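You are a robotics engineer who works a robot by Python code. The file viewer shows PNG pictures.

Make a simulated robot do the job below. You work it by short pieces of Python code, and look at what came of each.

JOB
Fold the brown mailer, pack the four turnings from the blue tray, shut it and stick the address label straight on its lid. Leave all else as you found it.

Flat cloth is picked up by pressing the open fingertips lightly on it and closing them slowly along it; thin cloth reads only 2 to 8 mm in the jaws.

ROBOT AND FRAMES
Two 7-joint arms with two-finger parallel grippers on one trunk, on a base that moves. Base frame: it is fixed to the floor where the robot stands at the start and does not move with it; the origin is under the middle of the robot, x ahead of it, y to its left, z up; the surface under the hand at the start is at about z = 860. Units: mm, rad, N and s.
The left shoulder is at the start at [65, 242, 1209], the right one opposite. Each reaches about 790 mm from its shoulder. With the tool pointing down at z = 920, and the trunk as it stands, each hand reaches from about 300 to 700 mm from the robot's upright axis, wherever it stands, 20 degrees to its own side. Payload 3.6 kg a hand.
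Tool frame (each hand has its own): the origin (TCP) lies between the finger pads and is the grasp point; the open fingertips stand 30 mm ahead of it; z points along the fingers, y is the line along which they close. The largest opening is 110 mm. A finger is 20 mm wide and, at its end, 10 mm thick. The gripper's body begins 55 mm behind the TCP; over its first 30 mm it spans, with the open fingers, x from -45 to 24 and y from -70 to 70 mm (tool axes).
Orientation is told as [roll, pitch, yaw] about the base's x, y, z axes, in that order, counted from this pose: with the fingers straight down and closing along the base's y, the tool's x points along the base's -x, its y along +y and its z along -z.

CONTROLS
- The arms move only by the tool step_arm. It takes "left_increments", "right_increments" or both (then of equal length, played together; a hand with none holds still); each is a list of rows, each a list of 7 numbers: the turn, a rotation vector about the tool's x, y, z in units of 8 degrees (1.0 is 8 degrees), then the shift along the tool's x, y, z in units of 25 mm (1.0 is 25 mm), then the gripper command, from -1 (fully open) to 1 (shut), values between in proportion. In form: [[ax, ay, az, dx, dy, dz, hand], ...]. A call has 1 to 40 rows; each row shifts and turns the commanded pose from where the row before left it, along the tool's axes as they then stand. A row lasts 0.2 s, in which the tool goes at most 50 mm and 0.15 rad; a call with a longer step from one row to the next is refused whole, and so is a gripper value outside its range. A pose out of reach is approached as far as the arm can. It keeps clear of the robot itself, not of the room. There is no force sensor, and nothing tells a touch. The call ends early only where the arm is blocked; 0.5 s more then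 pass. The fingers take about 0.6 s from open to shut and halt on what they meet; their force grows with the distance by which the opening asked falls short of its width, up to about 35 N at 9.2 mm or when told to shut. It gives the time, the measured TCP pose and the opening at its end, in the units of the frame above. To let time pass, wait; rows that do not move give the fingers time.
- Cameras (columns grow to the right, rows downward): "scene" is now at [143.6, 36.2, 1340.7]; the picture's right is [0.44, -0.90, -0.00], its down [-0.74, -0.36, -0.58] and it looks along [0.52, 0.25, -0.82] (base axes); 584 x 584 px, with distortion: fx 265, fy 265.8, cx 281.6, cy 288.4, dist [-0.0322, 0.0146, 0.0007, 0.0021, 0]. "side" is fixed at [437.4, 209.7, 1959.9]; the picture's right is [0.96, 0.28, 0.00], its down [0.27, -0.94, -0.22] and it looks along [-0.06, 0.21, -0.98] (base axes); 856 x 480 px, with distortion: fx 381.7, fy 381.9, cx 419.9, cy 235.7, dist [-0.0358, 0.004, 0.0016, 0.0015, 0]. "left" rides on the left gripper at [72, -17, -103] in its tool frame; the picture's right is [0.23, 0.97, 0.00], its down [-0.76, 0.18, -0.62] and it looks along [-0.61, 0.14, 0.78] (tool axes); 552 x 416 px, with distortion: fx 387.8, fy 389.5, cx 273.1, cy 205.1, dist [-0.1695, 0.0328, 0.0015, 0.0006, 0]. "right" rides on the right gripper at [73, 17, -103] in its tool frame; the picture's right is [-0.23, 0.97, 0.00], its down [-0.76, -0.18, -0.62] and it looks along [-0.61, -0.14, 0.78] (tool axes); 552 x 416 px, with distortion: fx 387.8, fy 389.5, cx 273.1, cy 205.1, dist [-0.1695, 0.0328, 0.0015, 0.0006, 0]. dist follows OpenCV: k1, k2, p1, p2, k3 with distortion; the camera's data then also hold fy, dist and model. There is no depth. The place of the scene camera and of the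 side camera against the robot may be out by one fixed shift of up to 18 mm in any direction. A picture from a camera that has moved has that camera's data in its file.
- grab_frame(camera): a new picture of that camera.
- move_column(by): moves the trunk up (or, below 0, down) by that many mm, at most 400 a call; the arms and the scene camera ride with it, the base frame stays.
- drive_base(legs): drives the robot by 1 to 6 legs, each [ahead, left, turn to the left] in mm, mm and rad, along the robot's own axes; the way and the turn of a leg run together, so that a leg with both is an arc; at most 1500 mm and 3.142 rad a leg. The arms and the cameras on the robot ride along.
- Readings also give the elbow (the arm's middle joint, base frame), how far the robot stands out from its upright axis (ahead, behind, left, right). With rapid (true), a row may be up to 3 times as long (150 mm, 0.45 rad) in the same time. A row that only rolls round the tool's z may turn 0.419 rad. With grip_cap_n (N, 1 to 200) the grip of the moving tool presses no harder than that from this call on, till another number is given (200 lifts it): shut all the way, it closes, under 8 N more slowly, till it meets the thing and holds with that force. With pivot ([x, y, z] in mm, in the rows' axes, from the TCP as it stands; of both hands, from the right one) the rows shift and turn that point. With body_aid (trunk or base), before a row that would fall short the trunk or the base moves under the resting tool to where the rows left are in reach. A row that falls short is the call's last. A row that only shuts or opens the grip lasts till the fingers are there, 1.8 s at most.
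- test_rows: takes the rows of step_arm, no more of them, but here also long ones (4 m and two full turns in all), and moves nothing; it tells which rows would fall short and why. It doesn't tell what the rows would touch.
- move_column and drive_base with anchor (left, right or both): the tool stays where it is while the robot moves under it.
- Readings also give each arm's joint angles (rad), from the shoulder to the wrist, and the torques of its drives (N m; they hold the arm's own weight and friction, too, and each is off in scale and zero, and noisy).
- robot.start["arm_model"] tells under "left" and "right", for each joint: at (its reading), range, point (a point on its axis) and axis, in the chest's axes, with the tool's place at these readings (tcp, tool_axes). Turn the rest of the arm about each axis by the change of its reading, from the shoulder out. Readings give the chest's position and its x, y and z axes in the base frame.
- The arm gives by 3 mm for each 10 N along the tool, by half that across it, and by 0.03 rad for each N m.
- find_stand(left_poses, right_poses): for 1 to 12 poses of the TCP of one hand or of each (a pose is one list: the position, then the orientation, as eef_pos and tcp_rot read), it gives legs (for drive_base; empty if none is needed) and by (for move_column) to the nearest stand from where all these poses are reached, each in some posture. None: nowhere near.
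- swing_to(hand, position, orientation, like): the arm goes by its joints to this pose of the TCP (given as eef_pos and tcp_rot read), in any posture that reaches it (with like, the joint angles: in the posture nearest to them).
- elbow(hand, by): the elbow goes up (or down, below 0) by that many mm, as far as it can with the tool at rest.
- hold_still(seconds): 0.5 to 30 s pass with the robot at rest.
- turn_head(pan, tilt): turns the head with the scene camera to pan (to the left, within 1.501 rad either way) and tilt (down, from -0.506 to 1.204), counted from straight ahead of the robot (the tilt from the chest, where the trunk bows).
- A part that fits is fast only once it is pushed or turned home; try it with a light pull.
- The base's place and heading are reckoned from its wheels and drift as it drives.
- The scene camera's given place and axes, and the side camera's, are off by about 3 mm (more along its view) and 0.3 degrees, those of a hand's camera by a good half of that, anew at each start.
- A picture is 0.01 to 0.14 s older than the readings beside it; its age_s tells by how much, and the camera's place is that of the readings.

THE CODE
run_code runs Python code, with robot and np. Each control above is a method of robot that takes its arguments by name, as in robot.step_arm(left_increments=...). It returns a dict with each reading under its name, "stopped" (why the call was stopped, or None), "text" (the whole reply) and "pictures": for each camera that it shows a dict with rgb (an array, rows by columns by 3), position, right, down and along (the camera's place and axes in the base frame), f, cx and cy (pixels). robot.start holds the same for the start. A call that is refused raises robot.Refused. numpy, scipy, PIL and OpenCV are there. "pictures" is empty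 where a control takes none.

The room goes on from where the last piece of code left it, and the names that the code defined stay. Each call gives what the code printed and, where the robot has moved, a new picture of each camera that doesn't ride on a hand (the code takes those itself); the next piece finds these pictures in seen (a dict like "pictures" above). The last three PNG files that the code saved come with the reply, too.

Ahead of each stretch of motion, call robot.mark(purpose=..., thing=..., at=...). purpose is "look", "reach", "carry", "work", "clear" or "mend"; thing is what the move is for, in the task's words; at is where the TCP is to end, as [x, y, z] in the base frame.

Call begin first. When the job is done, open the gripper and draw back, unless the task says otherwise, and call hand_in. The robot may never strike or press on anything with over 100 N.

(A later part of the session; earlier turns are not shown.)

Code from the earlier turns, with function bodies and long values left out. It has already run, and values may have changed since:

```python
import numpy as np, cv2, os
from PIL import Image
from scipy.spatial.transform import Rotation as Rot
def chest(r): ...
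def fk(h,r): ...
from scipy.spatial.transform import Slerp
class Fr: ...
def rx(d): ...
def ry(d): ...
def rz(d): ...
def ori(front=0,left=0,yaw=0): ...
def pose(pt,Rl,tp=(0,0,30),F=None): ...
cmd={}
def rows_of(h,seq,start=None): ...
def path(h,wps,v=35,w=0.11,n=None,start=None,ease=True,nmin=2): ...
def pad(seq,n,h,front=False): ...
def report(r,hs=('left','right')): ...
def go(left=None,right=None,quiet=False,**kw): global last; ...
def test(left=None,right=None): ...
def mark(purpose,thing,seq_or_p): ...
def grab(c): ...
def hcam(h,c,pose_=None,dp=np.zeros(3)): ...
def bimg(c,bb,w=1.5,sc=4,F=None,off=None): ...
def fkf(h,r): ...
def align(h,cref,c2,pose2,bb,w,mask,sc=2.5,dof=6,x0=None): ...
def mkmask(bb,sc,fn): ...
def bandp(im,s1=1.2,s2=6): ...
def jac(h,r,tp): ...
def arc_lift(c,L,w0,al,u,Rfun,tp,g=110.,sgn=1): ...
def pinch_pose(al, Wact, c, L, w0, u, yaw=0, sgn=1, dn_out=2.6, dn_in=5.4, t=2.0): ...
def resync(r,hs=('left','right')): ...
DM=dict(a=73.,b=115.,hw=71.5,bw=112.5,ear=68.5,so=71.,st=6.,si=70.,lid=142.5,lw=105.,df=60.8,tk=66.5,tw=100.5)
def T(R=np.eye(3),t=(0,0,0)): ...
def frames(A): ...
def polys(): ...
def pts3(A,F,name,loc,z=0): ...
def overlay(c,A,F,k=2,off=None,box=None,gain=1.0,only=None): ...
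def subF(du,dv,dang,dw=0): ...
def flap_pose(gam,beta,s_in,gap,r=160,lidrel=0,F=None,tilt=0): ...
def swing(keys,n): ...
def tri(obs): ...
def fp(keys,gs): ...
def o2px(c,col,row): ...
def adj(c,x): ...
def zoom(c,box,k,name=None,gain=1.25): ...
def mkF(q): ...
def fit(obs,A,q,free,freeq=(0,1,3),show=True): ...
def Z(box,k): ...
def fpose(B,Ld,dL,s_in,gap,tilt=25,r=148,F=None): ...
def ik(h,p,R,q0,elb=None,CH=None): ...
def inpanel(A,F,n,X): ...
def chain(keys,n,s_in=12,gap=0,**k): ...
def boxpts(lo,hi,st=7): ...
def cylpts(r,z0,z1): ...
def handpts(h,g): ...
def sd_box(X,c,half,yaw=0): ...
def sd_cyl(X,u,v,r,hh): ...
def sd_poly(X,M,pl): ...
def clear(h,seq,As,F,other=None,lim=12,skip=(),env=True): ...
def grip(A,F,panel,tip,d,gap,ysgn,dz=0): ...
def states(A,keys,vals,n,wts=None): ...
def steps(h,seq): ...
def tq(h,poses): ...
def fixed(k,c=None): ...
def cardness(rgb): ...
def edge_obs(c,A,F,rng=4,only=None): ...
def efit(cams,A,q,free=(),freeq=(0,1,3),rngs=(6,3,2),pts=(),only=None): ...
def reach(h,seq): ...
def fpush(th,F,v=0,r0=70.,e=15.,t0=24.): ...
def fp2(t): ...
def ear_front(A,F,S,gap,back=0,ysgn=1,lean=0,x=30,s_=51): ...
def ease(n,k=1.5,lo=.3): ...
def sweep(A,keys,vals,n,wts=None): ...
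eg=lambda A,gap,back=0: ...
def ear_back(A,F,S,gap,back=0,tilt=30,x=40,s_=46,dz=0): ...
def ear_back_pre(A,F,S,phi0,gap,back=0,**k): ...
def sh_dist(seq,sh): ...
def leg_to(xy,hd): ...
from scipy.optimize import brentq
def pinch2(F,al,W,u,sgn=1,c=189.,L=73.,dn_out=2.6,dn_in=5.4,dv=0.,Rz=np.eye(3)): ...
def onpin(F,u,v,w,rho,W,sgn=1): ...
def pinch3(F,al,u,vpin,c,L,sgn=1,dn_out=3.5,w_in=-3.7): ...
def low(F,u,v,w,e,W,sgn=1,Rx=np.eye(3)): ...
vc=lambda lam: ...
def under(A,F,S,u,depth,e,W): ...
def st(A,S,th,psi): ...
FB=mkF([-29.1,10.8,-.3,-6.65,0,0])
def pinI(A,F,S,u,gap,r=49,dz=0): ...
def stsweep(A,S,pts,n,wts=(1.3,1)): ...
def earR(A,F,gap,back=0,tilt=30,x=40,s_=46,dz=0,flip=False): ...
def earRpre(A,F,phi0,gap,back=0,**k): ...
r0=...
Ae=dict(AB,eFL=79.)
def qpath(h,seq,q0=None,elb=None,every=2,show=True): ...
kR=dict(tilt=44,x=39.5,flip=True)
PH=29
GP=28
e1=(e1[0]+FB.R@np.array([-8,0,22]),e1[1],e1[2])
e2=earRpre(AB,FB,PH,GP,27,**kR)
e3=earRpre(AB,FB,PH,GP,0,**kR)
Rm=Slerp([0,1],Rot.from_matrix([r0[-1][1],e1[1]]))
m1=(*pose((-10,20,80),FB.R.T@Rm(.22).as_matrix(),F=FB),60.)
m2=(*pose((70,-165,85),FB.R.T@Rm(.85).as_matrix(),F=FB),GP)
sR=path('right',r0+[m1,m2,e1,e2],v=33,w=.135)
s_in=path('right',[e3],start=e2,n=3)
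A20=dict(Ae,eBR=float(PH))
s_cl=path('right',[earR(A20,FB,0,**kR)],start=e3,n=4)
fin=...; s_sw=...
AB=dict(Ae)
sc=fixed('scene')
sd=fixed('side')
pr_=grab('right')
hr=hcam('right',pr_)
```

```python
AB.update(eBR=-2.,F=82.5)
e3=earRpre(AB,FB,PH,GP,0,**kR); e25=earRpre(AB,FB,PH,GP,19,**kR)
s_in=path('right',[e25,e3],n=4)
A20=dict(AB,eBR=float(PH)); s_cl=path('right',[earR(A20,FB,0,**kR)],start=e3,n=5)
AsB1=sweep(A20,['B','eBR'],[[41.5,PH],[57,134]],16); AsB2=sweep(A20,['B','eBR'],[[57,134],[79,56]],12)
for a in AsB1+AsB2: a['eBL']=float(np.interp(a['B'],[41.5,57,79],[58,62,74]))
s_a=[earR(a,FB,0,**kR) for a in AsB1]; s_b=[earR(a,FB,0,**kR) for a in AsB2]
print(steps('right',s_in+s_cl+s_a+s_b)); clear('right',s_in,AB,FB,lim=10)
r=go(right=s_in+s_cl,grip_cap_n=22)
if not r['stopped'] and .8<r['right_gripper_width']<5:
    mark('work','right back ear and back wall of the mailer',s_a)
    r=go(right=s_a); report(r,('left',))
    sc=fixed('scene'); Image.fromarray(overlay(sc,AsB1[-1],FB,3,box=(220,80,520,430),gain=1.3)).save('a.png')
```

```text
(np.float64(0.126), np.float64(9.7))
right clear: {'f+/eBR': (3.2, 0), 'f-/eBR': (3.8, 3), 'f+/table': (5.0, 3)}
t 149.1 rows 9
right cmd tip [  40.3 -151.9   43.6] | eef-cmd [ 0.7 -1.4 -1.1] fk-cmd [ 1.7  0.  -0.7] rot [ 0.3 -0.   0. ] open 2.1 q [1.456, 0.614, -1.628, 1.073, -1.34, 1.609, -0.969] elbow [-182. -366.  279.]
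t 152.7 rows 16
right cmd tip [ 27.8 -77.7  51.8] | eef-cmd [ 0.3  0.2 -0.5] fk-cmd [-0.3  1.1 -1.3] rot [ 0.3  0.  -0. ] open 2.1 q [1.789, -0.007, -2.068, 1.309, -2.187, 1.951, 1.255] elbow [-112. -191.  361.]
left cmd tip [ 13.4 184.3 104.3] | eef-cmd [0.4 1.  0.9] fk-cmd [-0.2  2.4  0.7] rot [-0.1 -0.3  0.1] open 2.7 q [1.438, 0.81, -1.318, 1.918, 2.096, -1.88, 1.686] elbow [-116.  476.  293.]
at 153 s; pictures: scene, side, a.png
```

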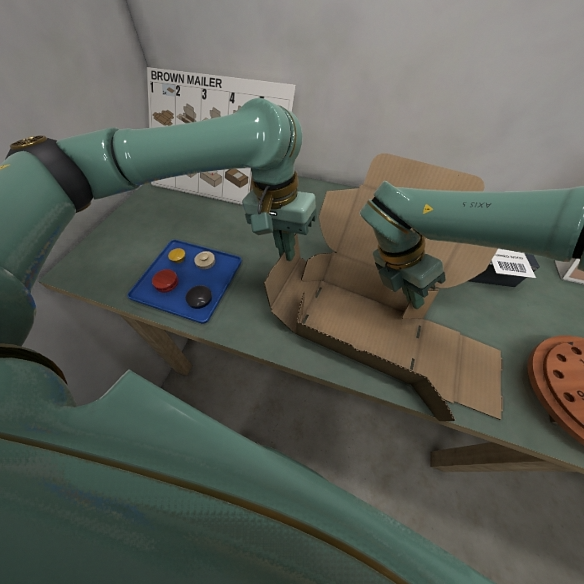

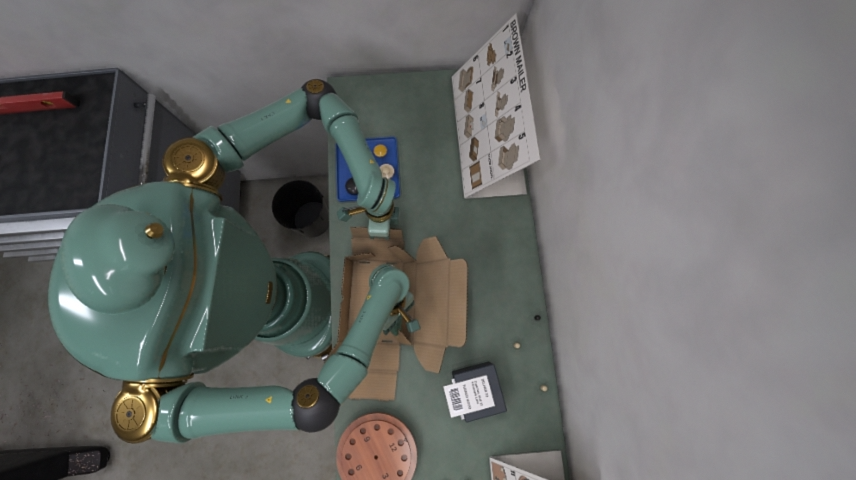

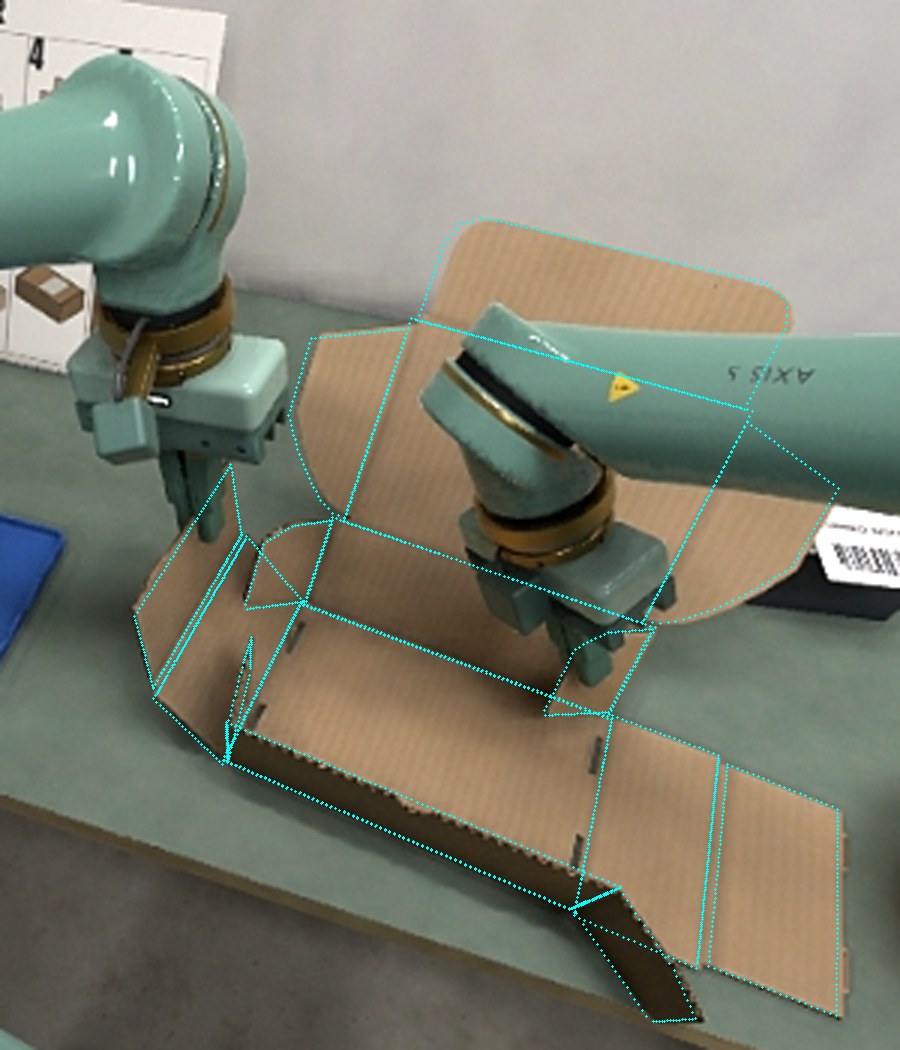

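```python
mark('work','back wall of the mailer',s_b)
r=go(right=s_b); report(r,('left',))
AB=dict(AsB2[-1])
sc=fixed('scene'); sd=fixed('side')
A1,F1_=efit([sd,sc],AB,FB.q,free=('B','F','Ld','dL','dR'),freeq=(0,1,3))
Image.fromarray(overlay(sc,A1,F1_,3,box=(220,80,540,430),gain=1.3)).save('a.png')
Image.fromarray(overlay(sd,A1,F1_,5,box=(300,200,480,420),gain=1.2)).save('b.png')
```

```text
t 155.5 rows 12
right cmd tip [  -2.4 -132.3   46.8] | eef-cmd [-0.9 -0.1 -1. ] fk-cmd [-1.   0.2 -0.3] rot [ 0.2 -0.1  0.2] open 2.1 q [1.803, 0.902, -2.147, 2.155, -2.567, 0.731, 0.929] elbow [-235. -436.  352.]
left cmd tip [ 13.4 184.3 104.3] | eef-cmd [-0.   1.5  1.2] fk-cmd [-0.5  1.4  2.1] rot [-0.1 -0.2  0.1] open 2.7 q [1.443, 0.81, -1.316, 1.922, 2.101, -1.883, 1.688] elbow [-116.  477.  292.]
{'B': 79.5, 'F': 79.2, 'Ld': -3.9, 'dL': 21.7, 'dR': -0.4} frame [-30.3   9.8  -0.3  -7.1   0.    0. ] n [176, 151] med 0.32
at 155 s; pictures: scene, side, a.png, b.png
```

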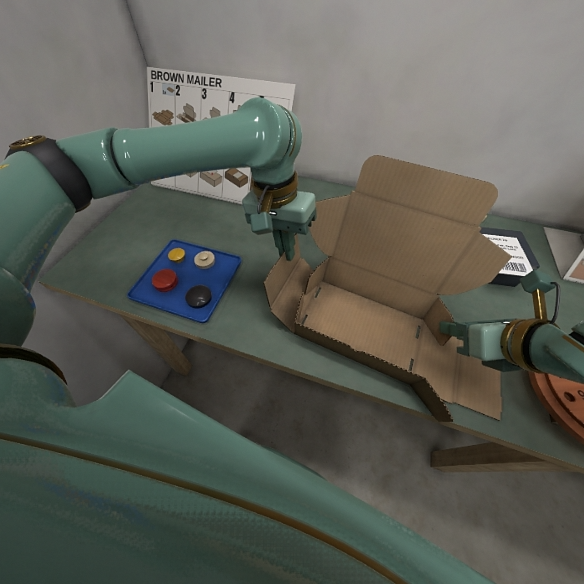

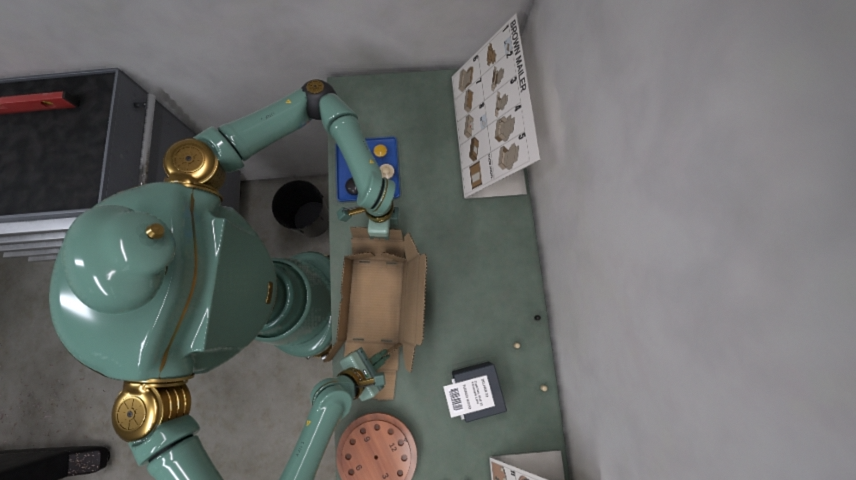

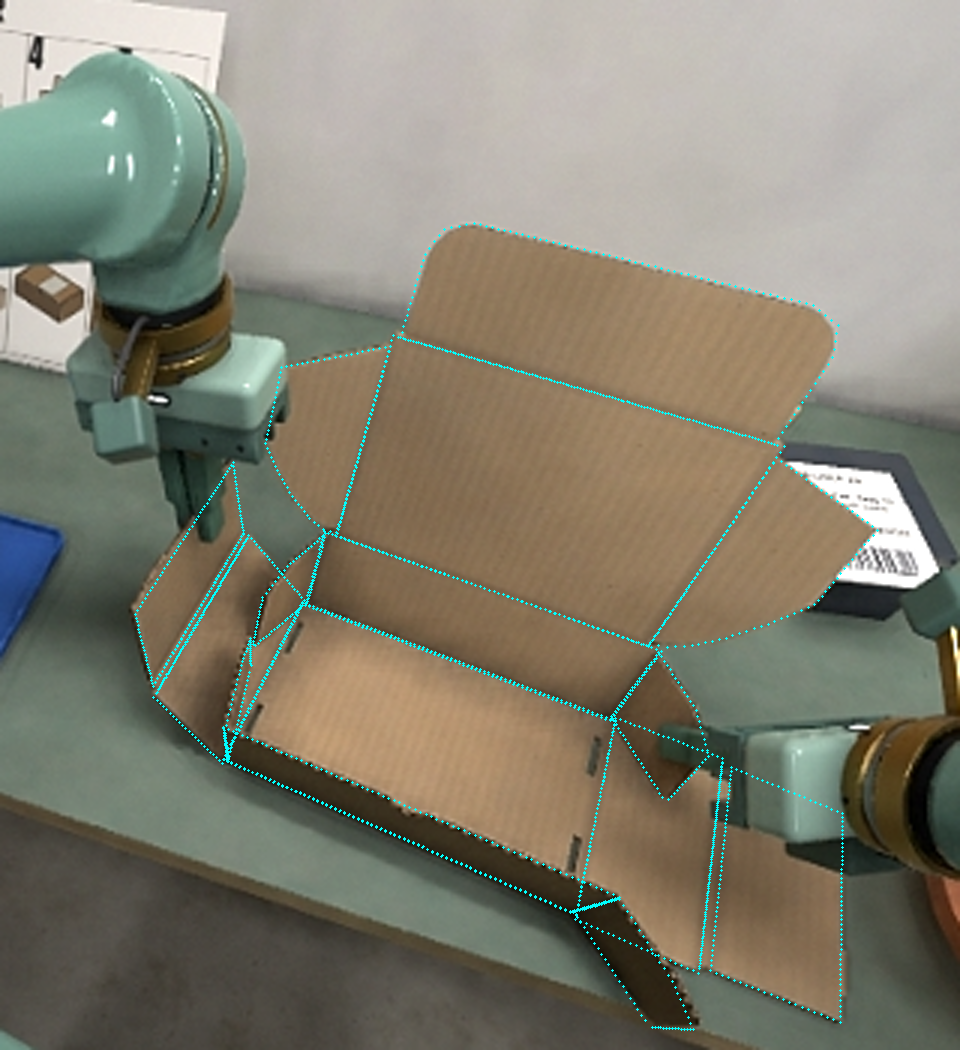

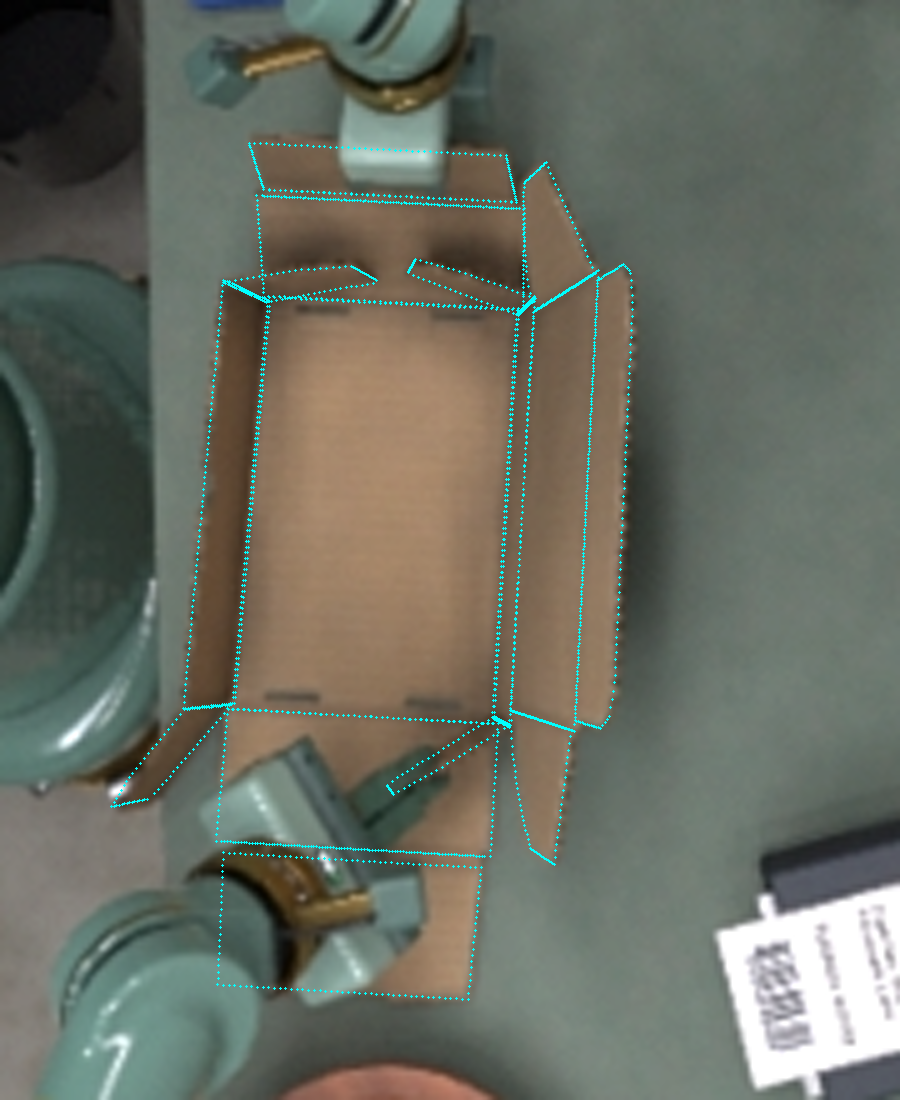

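```python
FR=FB   # frame in which the right hand's grip was taken
AB=dict(A1); FB=mkF([-30.1,9.9,-.3,-7.0,0,0]); FL=mkF(FB.q+np.r_[rz(FB.q[3])@[1.,0.3,0],0,0,0])
av=lambda d:np.array([np.cos(np.radians(d)),np.sin(np.radians(d))]); nv=lambda d:np.array([np.sin(np.radians(d)),-np.cos(np.radians(d))])
def chain(th,ps):
    O=np.array([DM['b'],1.]); K1=O+DM['so']*av(th); K2=K1+DM['st']*av(th+ps/2); return O,K1,K2
def plow(th,r1): return chain(th,0)[0]+r1*av(th)+nv(th)
def pup(th,ps,r2): return chain(th,ps)[2]+r2*av(th+ps)+nv(th+ps)
def lowS(F,u,P,e,W,g=1): return low(F,u,g*P[0],P[1],e,W,g)
def strad(F,u,th,ps,r1,r2,g=1,emax=90):
    a=plow(th,r1); b=pup(th,ps,r2); d=b-a; e=np.degrees(np.arctan2(d[1],d[0]))%360-90
    return lowS(F,u,a,e,np.linalg.norm(d),g),e
wl=[lowS(FL,19,(186,99),77,20),lowS(FL,15,(204,82),65,52),lowS(FL,8,(211,52),43,92),lowS(FL,2,(196,27),20,110),lowS(FL,0,(174,22),10,110)]
sL=path('left',wl,v=25,w=.12); print(len(sL),steps('left',sL)); reach('left',sL)
for th,ps in ((30,22),(36,30),(42,38)):
    print(th,ps,end=' '); clear('left',sL[2:],st(AB,'L',th,ps),FB,lim=12)
# raise and roll
up=[(36,60,10),(44,59.5,9),(53,58.5,7),(62,57,5),(71,55.5,4),(79,54,3),(84,53,3)]
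sU=[lowS(FL,0,plow(th,r1),e,110) for th,r1,e in up]
for ps in (22,38): print(ps,end=' '); clear('left',sU,[st(AB,'L',th,ps) for th,_,_ in up],FB,lim=14,skip=('sL',))
for th,ps,r1,r2 in [(87,30,53,42),(89,40,53,42),(90,55,53,42),(90,70,52,42),(90,85,51,42),(90,100,50,42),(90,115,49,42),(90,128,47,43)]:
    q,e=strad(FL,0,th,ps,r1,r2); print(th,ps,round(e,1),round(q[2],1))
    sU.append(q)
r=test(left=sL+sU)
```

```text
13 (np.float64(0.107), np.float64(8.5))
left wrist-shoulder 391 1 459 12
30 22 left clear: {'f+/iL': (-0.7, 1), 'f+/sL': (9.8, 10), 'f+/table': (11.8, 10)}
36 30 left clear: {'f+/iL': (5.6, 0), 'f+/table': (11.8, 10)}
42 38 left clear: {'f+/table': (11.8, 10)}
22 left clear: {'f+/eBL': (2.5, 5), 'f+/eFL': (3.2, 5), 'f+/mL': (5.1, 0), 'f+/iL': (8.4, 0)}
38 left clear: {'f+/eBL': (2.5, 5), 'f+/eFL': (3.2, 5), 'f+/mL': (5.1, 0), 'f+/iL': (9.0, 0)}
87 30 17.7 64.3
89 40 26.6 63.2
90 55 38.2 60.8
90 70 48.4 58.3
90 85 58.6 54.8
90 100 69.0 50.5
90 115 80.0 45.2
90 128 89.4 40.9
every row is in reach
at 155 s; pictures: scene, side
```

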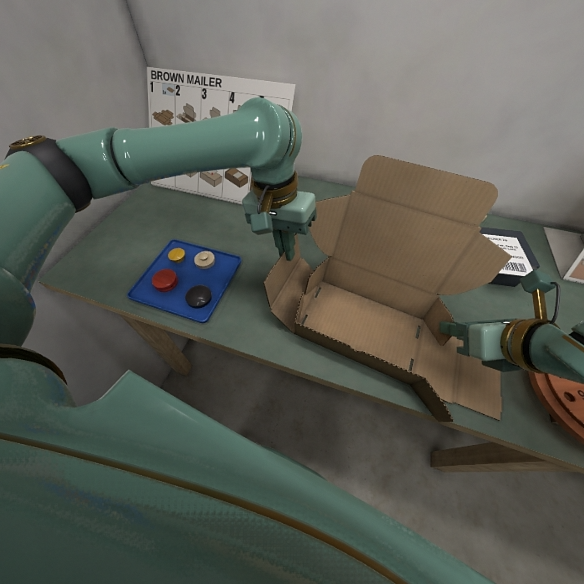

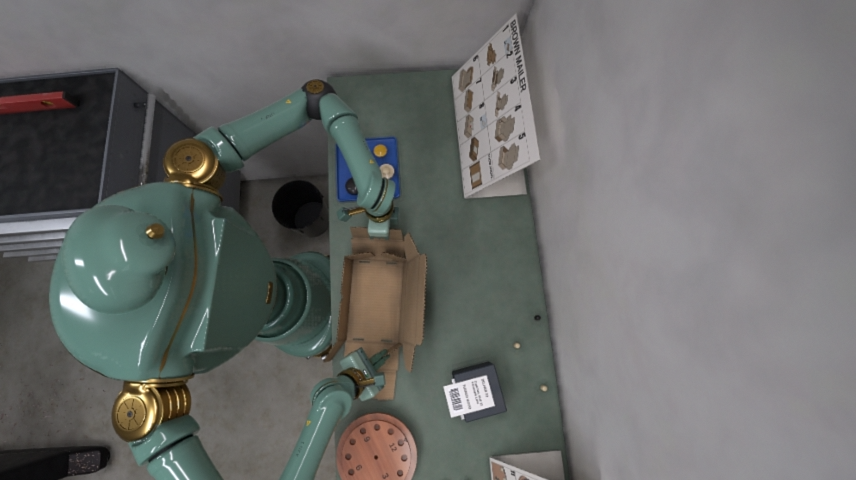

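```python
p,R,g=cmd['left']; o1=(p+R@[0,2.,0],R,12.)
sL=[o1]+path('left',wl,start=o1,v=25,w=.12)
mark('reach','left side wall of the mailer',sL)
r=go(left=sL,grip_cap_n=200); report(r,('right',))
sc=fixed('scene'); sd=fixed('side')
AB=st(AB,'L',36,30)
A1,F1_=efit([sd,sc],AB,FB.q,free=('sL','iL','F','B'),freeq=(0,1,3))
Image.fromarray(overlay(sc,A1,F1_,4,box=(220,190,480,390),gain=1.3)).save('a.png')
Image.fromarray(overlay(sd,A1,F1_,5,box=(300,200,480,420),gain=1.2)).save('b.png')
pl=grab('left'); Image.fromarray(overlay(hcam('left',pl),A1,FL,2,gain=1.3)).save('c.png')
```

```text
t 158.7 rows 14
left cmd tip [ -9.  173.3  75.9] | eef-cmd [-0.2  1.  -0.4] fk-cmd [-1.   0.1  0.4] rot [ 0.  -0.3  0.3] open 110.2 q [0.525, 0.897, -0.66, 1.614, 2.751, -1.33, 0.33] elbow [-239.  515.  163.]
right cmd tip [  -2.4 -132.3   46.8] | eef-cmd [ 0.5 -0.1 -0.7] fk-cmd [-0.8 -0.3 -0.4] rot [-0. -0.  0.] open 2.1 q [1.798, 0.897, -2.147, 2.15, -2.571, 0.733, 0.932] elbow [-239. -438.  352.]
{'sL': 38.8, 'iL': 16.5, 'F': 79.6, 'B': 79.7} frame [-29.   10.3  -0.3  -7.4   0.    0. ] n [181, 153] med 0.27
at 159 s; pictures: scene, side, a.png, b.png, c.png
```

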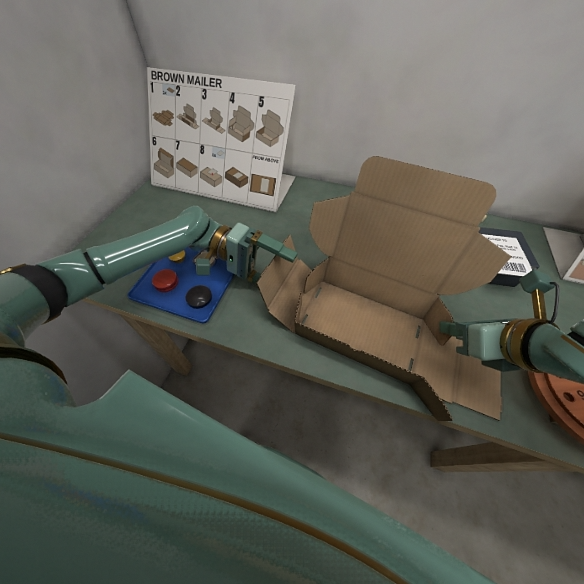

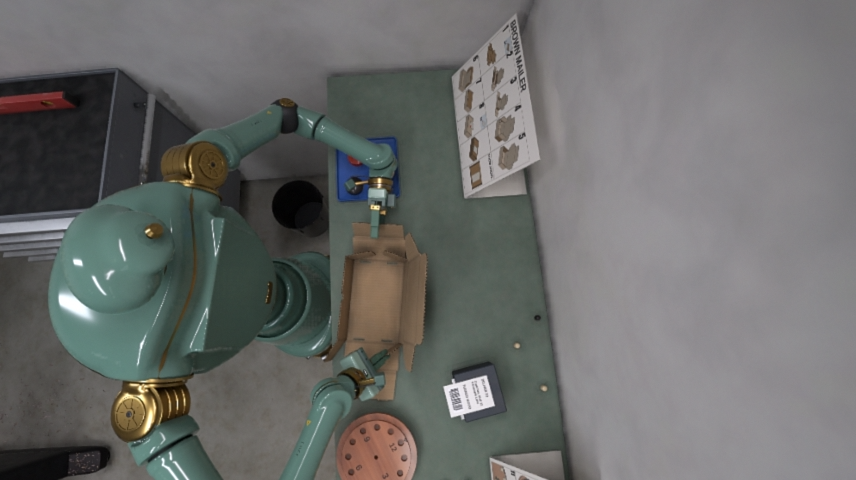

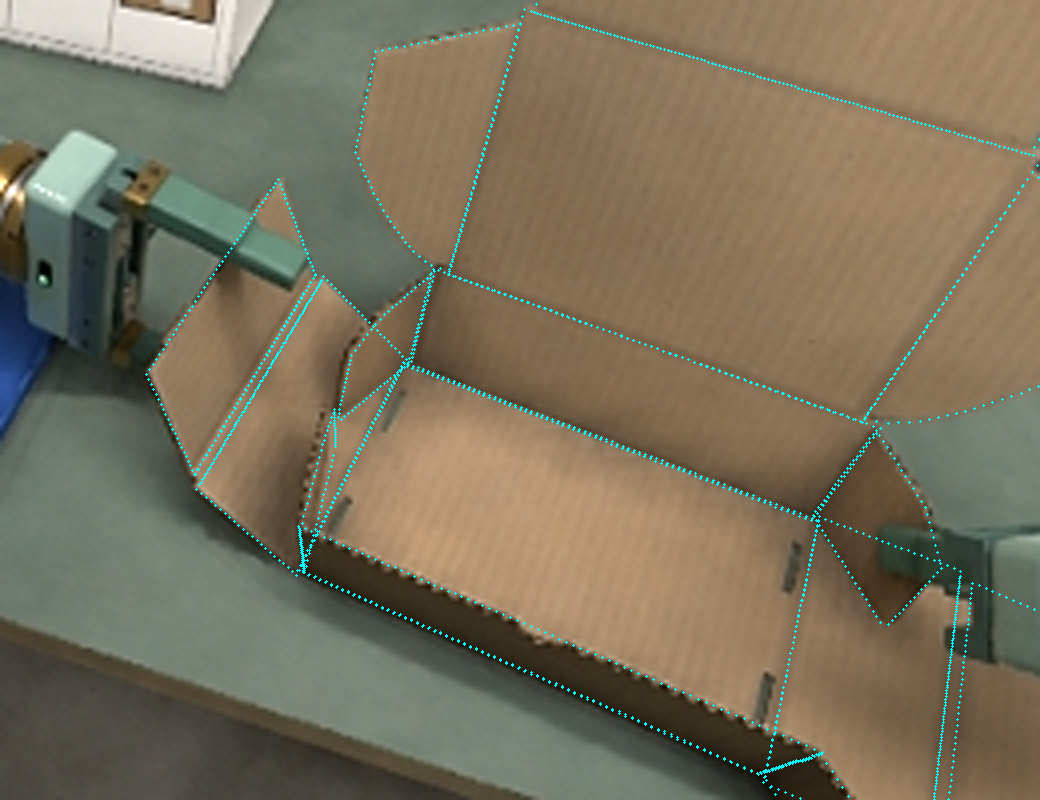

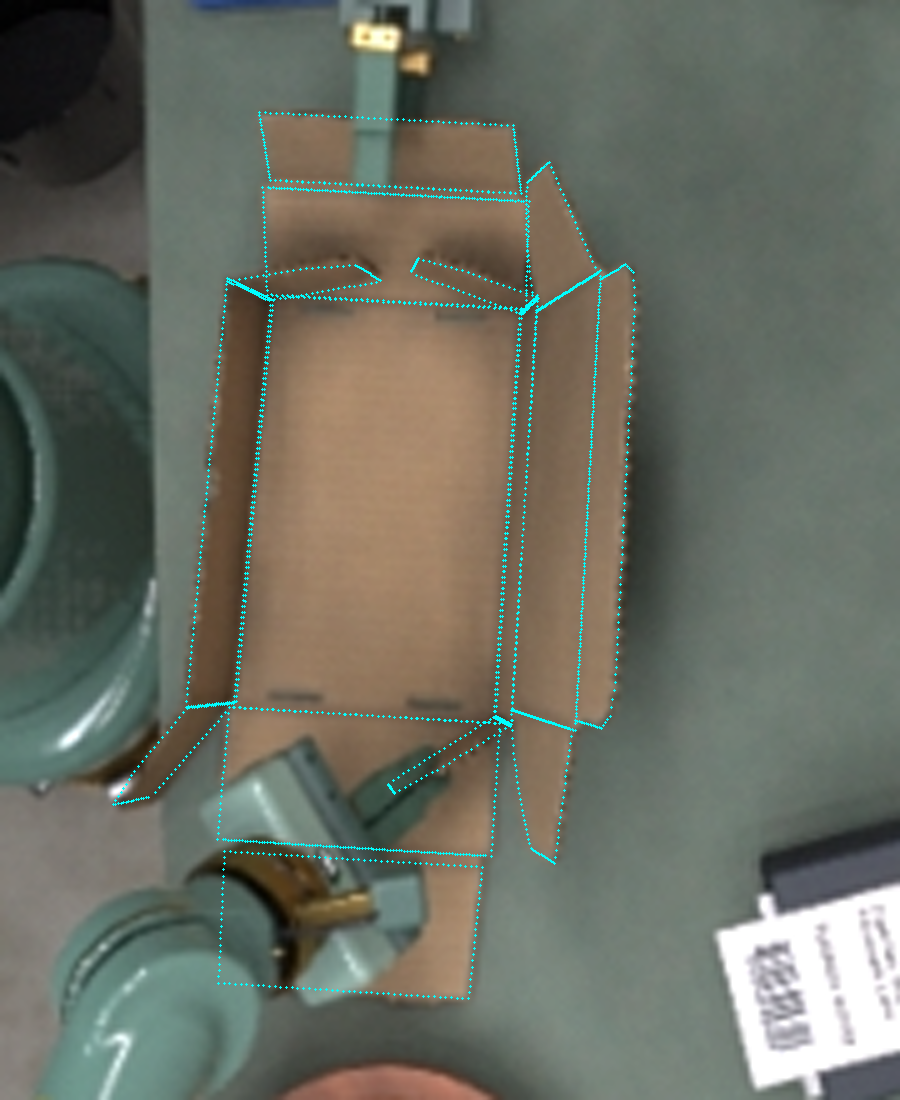

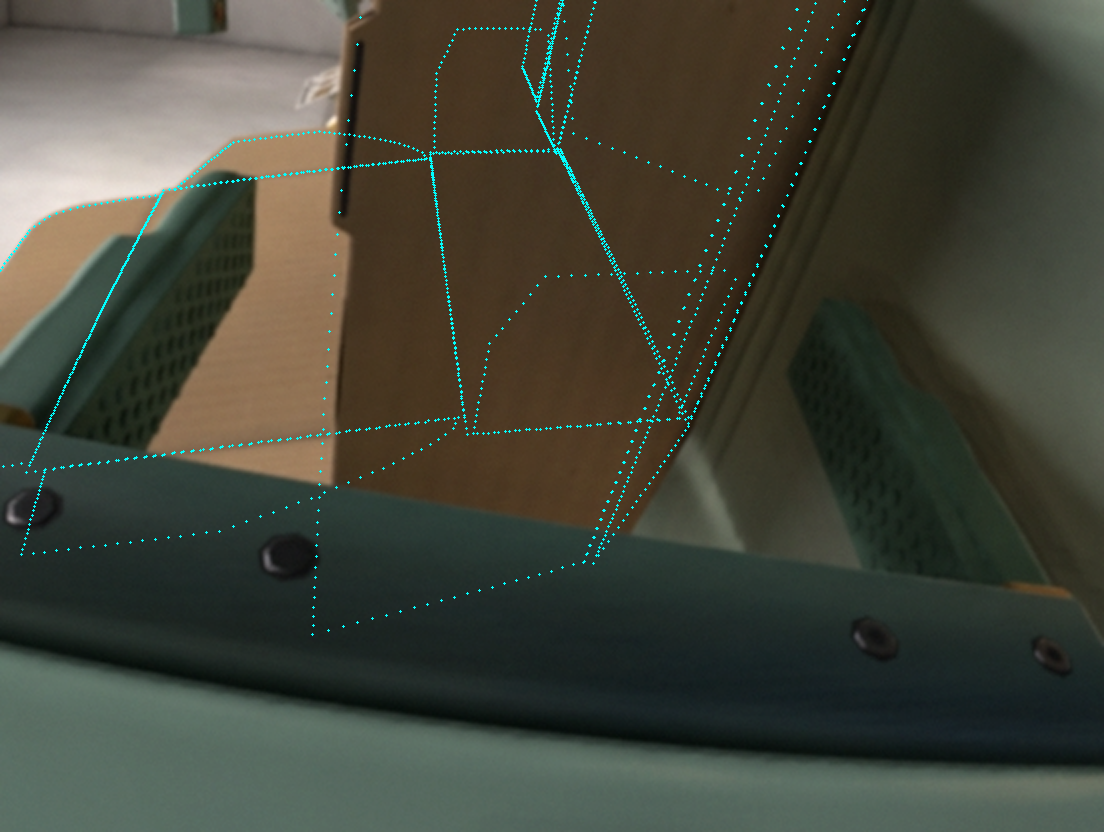

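```python
AB=dict(A1,eFL=72.,eBL=70.); AB=st(AB,'L',38.5,31); FB=mkF([-29.2,10.2,-.3,-7.3,0,0]); FL=mkF(FB.q+np.r_[rz(FB.q[3])@[.5,-0.3,0],0,0,0])
up=[(30,60,10),(37,60,10),(43,59.5,10),(50,59,10),(58,58,10),(65,57,10),(70,56.3,10)]
sU=[lowS(FL,0,plow(th,r1),e,110) for th,r1,e in up]
print(steps('left',sU)); mark('work','left side wall of the mailer',sU)
r=go(left=sU); report(r,('right',))
sc=fixed('scene'); sd=fixed('side')
AB=st(dict(AB,eFL=84.,eBL=84.),'L',70,31)
A1,F1_=efit([sd,sc],AB,FB.q,free=('sL','iL','F','B'),freeq=(0,1,3))
Image.fromarray(overlay(sc,AB,FB,4,box=(240,190,520,430),gain=1.3)).save('a.png')
Image.fromarray(overlay(sd,AB,FB,5,box=(300,200,480,420),gain=1.2)).save('b.png')
```

```text
(np.float64(0.005), np.float64(9.9))
t 160.4 rows 7
left cmd tip [-12.6 135.8 107.4] | eef-cmd [ 0.6  1.2 -0.4] fk-cmd [-0.1  1.5  0.2] rot [ 0.1 -0.2  0.6] open 110.2 q [0.546, 0.852, -0.625, 1.733, 2.616, -1.244, 0.471] elbow [-228.  508.  157.]
right cmd tip [  -2.4 -132.3   46.8] | eef-cmd [ 0.7 -0.4 -0.8] fk-cmd [-0.7 -0.7 -0.6] rot [-0.  0.  0.] open 2.1 q [1.798, 0.897, -2.147, 2.15, -2.571, 0.735, 0.932] elbow [-239. -438.  352.]
{'sL': 65.1, 'iL': 24.3, 'F': 79.4, 'B': 79.5} frame [-30.2   9.1  -0.3  -6.9   0.    0. ] n [212, 207] med 0.38
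at 160 s; pictures: scene, side, a.png, b.png
```

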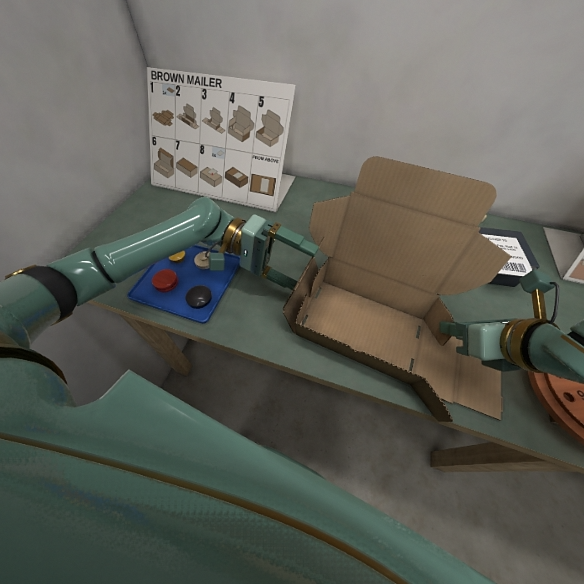

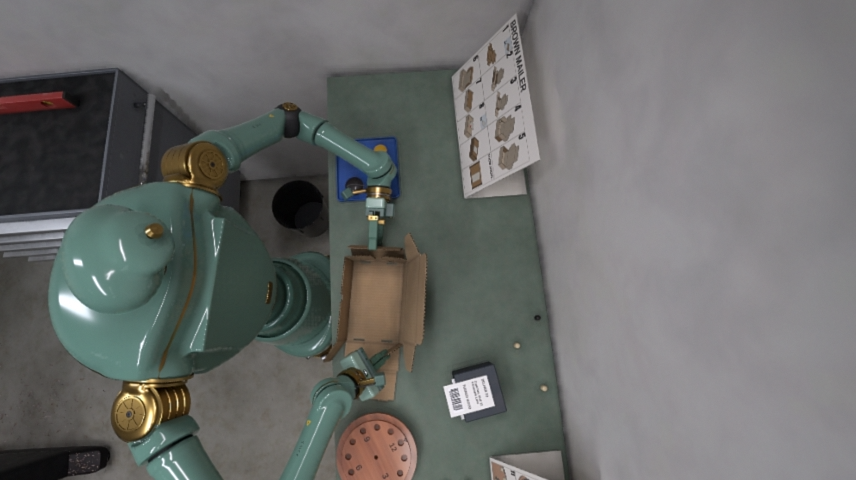

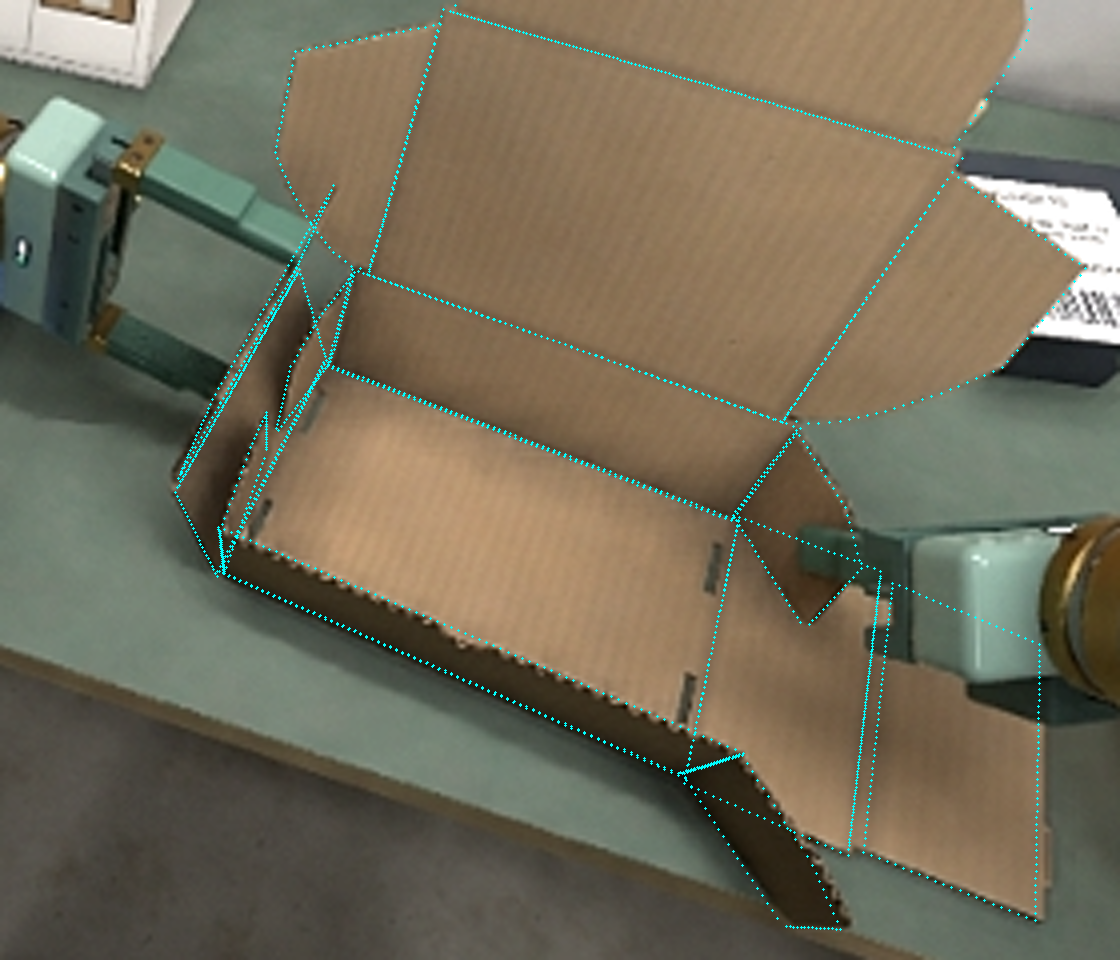

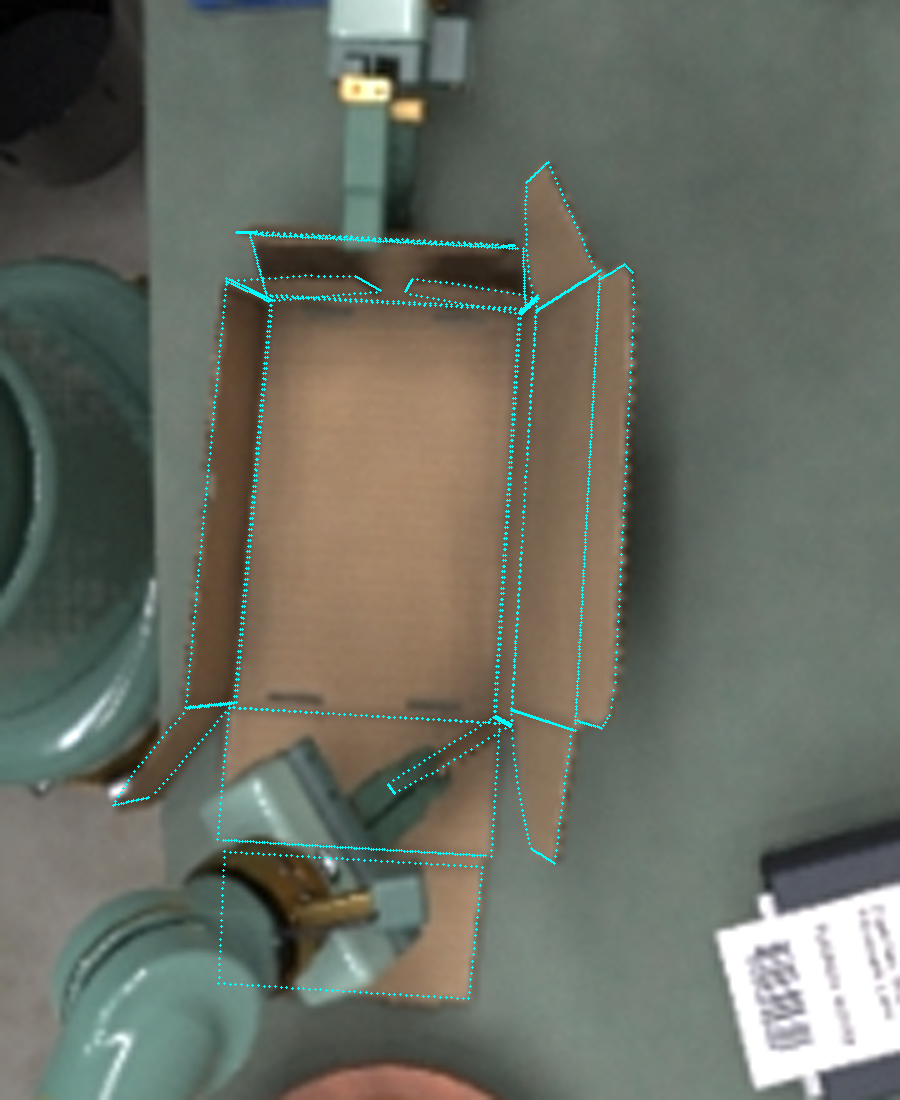

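```python
FB=mkF([-30.0,9.2,-.3,-6.95,0,0]); FL=mkF(FB.q+np.r_[rz(FB.q[3])@[0,-0.8,0],0,0,0])
def stradW(F,u,th,ps,r1,W,g=1):
    r2=brentq(lambda r:np.linalg.norm(pup(th,ps,r)-plow(th,r1))-W,5,90); q,e=strad(F,u,th,ps,r1,r2,g); return q,e,r2
sU=[lowS(FL,0,plow(77,55.5),10,105),lowS(FL,0,plow(83,54.5),11,98),lowS(FL,0,plow(86.5,54),14,90)]; As=[st(AB,'L',t,31) for t in (77,83,86.5)]
plan=[(88.5,31,53.5,83),(89.5,38,53,78),(90,47,52.5,73.5),(90,57,52,69.5),(90,67,51.5,65.5),(90,77,51,61.5),(90,87,50.5,57.5),(90,97,50,53.5),(90,107,49.5,49.5),(90,116,49,46),(90,124,48,42.5),(90,129,47,39)]
Bs=[79,79,79,79,79,80,82,84,86,87.5,88,88,88,88,88]
for th,ps,r1,W in plan:
    q,e,r2=stradW(FL,0,th,ps,r1,W); sU.append(q); As.append(st(AB,'L',th,ps)); print((ps,round(e),round(r2)),end=' ')
for a,b in zip(As,Bs): a.update(B=float(b),eBR=56-(b-79)*.6,eFL=89.,eBL=89.)
sR=[earR(a,FR,0,**kR) for a in As]
print(steps('left',sU),steps('right',sR))
clear('left',sU,As,FB,('right',sR),lim=20,skip=('sL','eFL','eBL')); clear('right',sR,As,FB,lim=15,skip=('eBR',))
r=test(left=sU,right=sR)
```

```text
(31, 22, 61) (38, 28, 57) (47, 35, 53) (57, 41, 51) (67, 48, 49) (77, 55, 47) (87, 61, 45) (97, 68, 44) (107, 75, 44) (116, 82, 43) (124, 87, 43) (129, 89, 41) (np.float64(0.144), np.float64(8.3)) (np.float64(0.041), np.float64(2.6))
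left clear: {'f-/iL': (-0.7, 3), 'f+/mL': (0.3, 13), 'f+/iL': (5.6, 14), 'body/dL': (16.4, 9)}
right clear: {}
every row is in reach
at 160 s; pictures: scene, side
```

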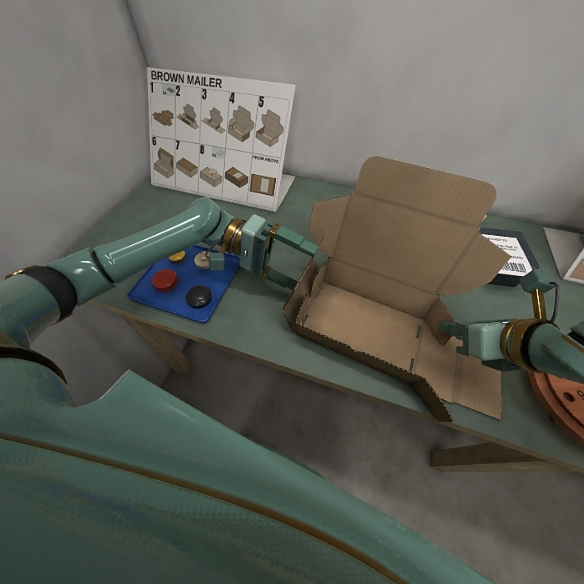

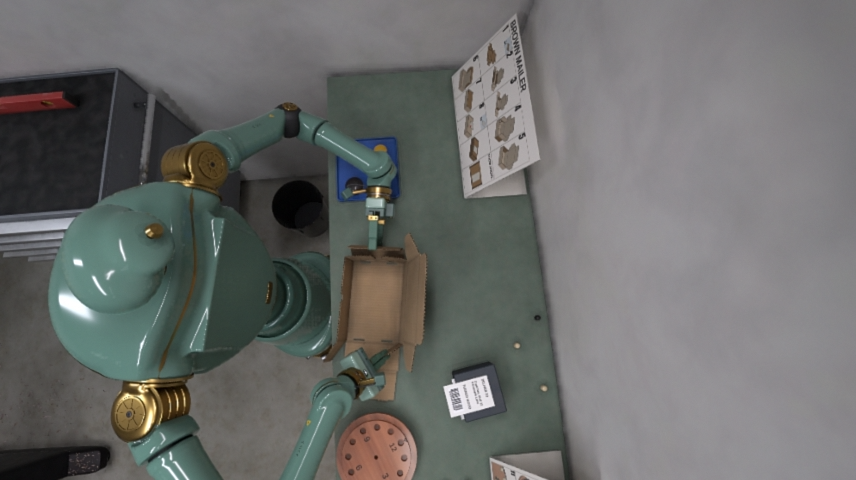

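```python
mark('work','left inner wall of the mailer',sU)
r=go(left=sU[:10],right=sR[:10],grip_cap_n=21)
AB=dict(As[9])
sc=fixed('scene'); sd=fixed('side')
A1,F1_=efit([sd,sc],AB,FB.q,free=('F','B','Ld'),freeq=(0,1,3))
Image.fromarray(overlay(sc,AB,FB,4,box=(240,190,520,430),gain=1.3)).save('a.png')
Image.fromarray(overlay(sd,AB,FB,5,box=(300,200,480,420),gain=1.2)).save('b.png')
pl=grab('left'); Image.fromarray(overlay(hcam('left',pl),AB,FL,2,gain=1.3)).save('c.png')
```

```text
t 163.0 rows 10
left cmd tip [-19.   99.8  65.1] | eef-cmd [ 1.4 -0.2 -0.3] fk-cmd [ 0.6 -0.7  2.7] rot [-0.1 -0.2  0.4] open 57.2 q [1.141, 0.752, -1.171, 1.962, 1.866, -1.501, 1.524] elbow [-131.  464.  228.]
right cmd tip [  -6.8 -135.1   41.7] | eef-cmd [ 0.8 -1.2 -1.1] fk-cmd [ 0.4 -1.   1.3] rot [-0.1  0.1 -0.3] open 2.1 q [1.62, 0.993, -2.03, 2.187, -2.817, 0.716, 0.892] elbow [-266. -451.  316.]
{'F': 80.8, 'B': 78.5, 'Ld': 9.2} frame [-32.5   7.1  -0.3  -5.3   0.    0. ] n [352, 153] med 0.31
at 163 s; pictures: scene, side, a.png, b.png, c.png
```

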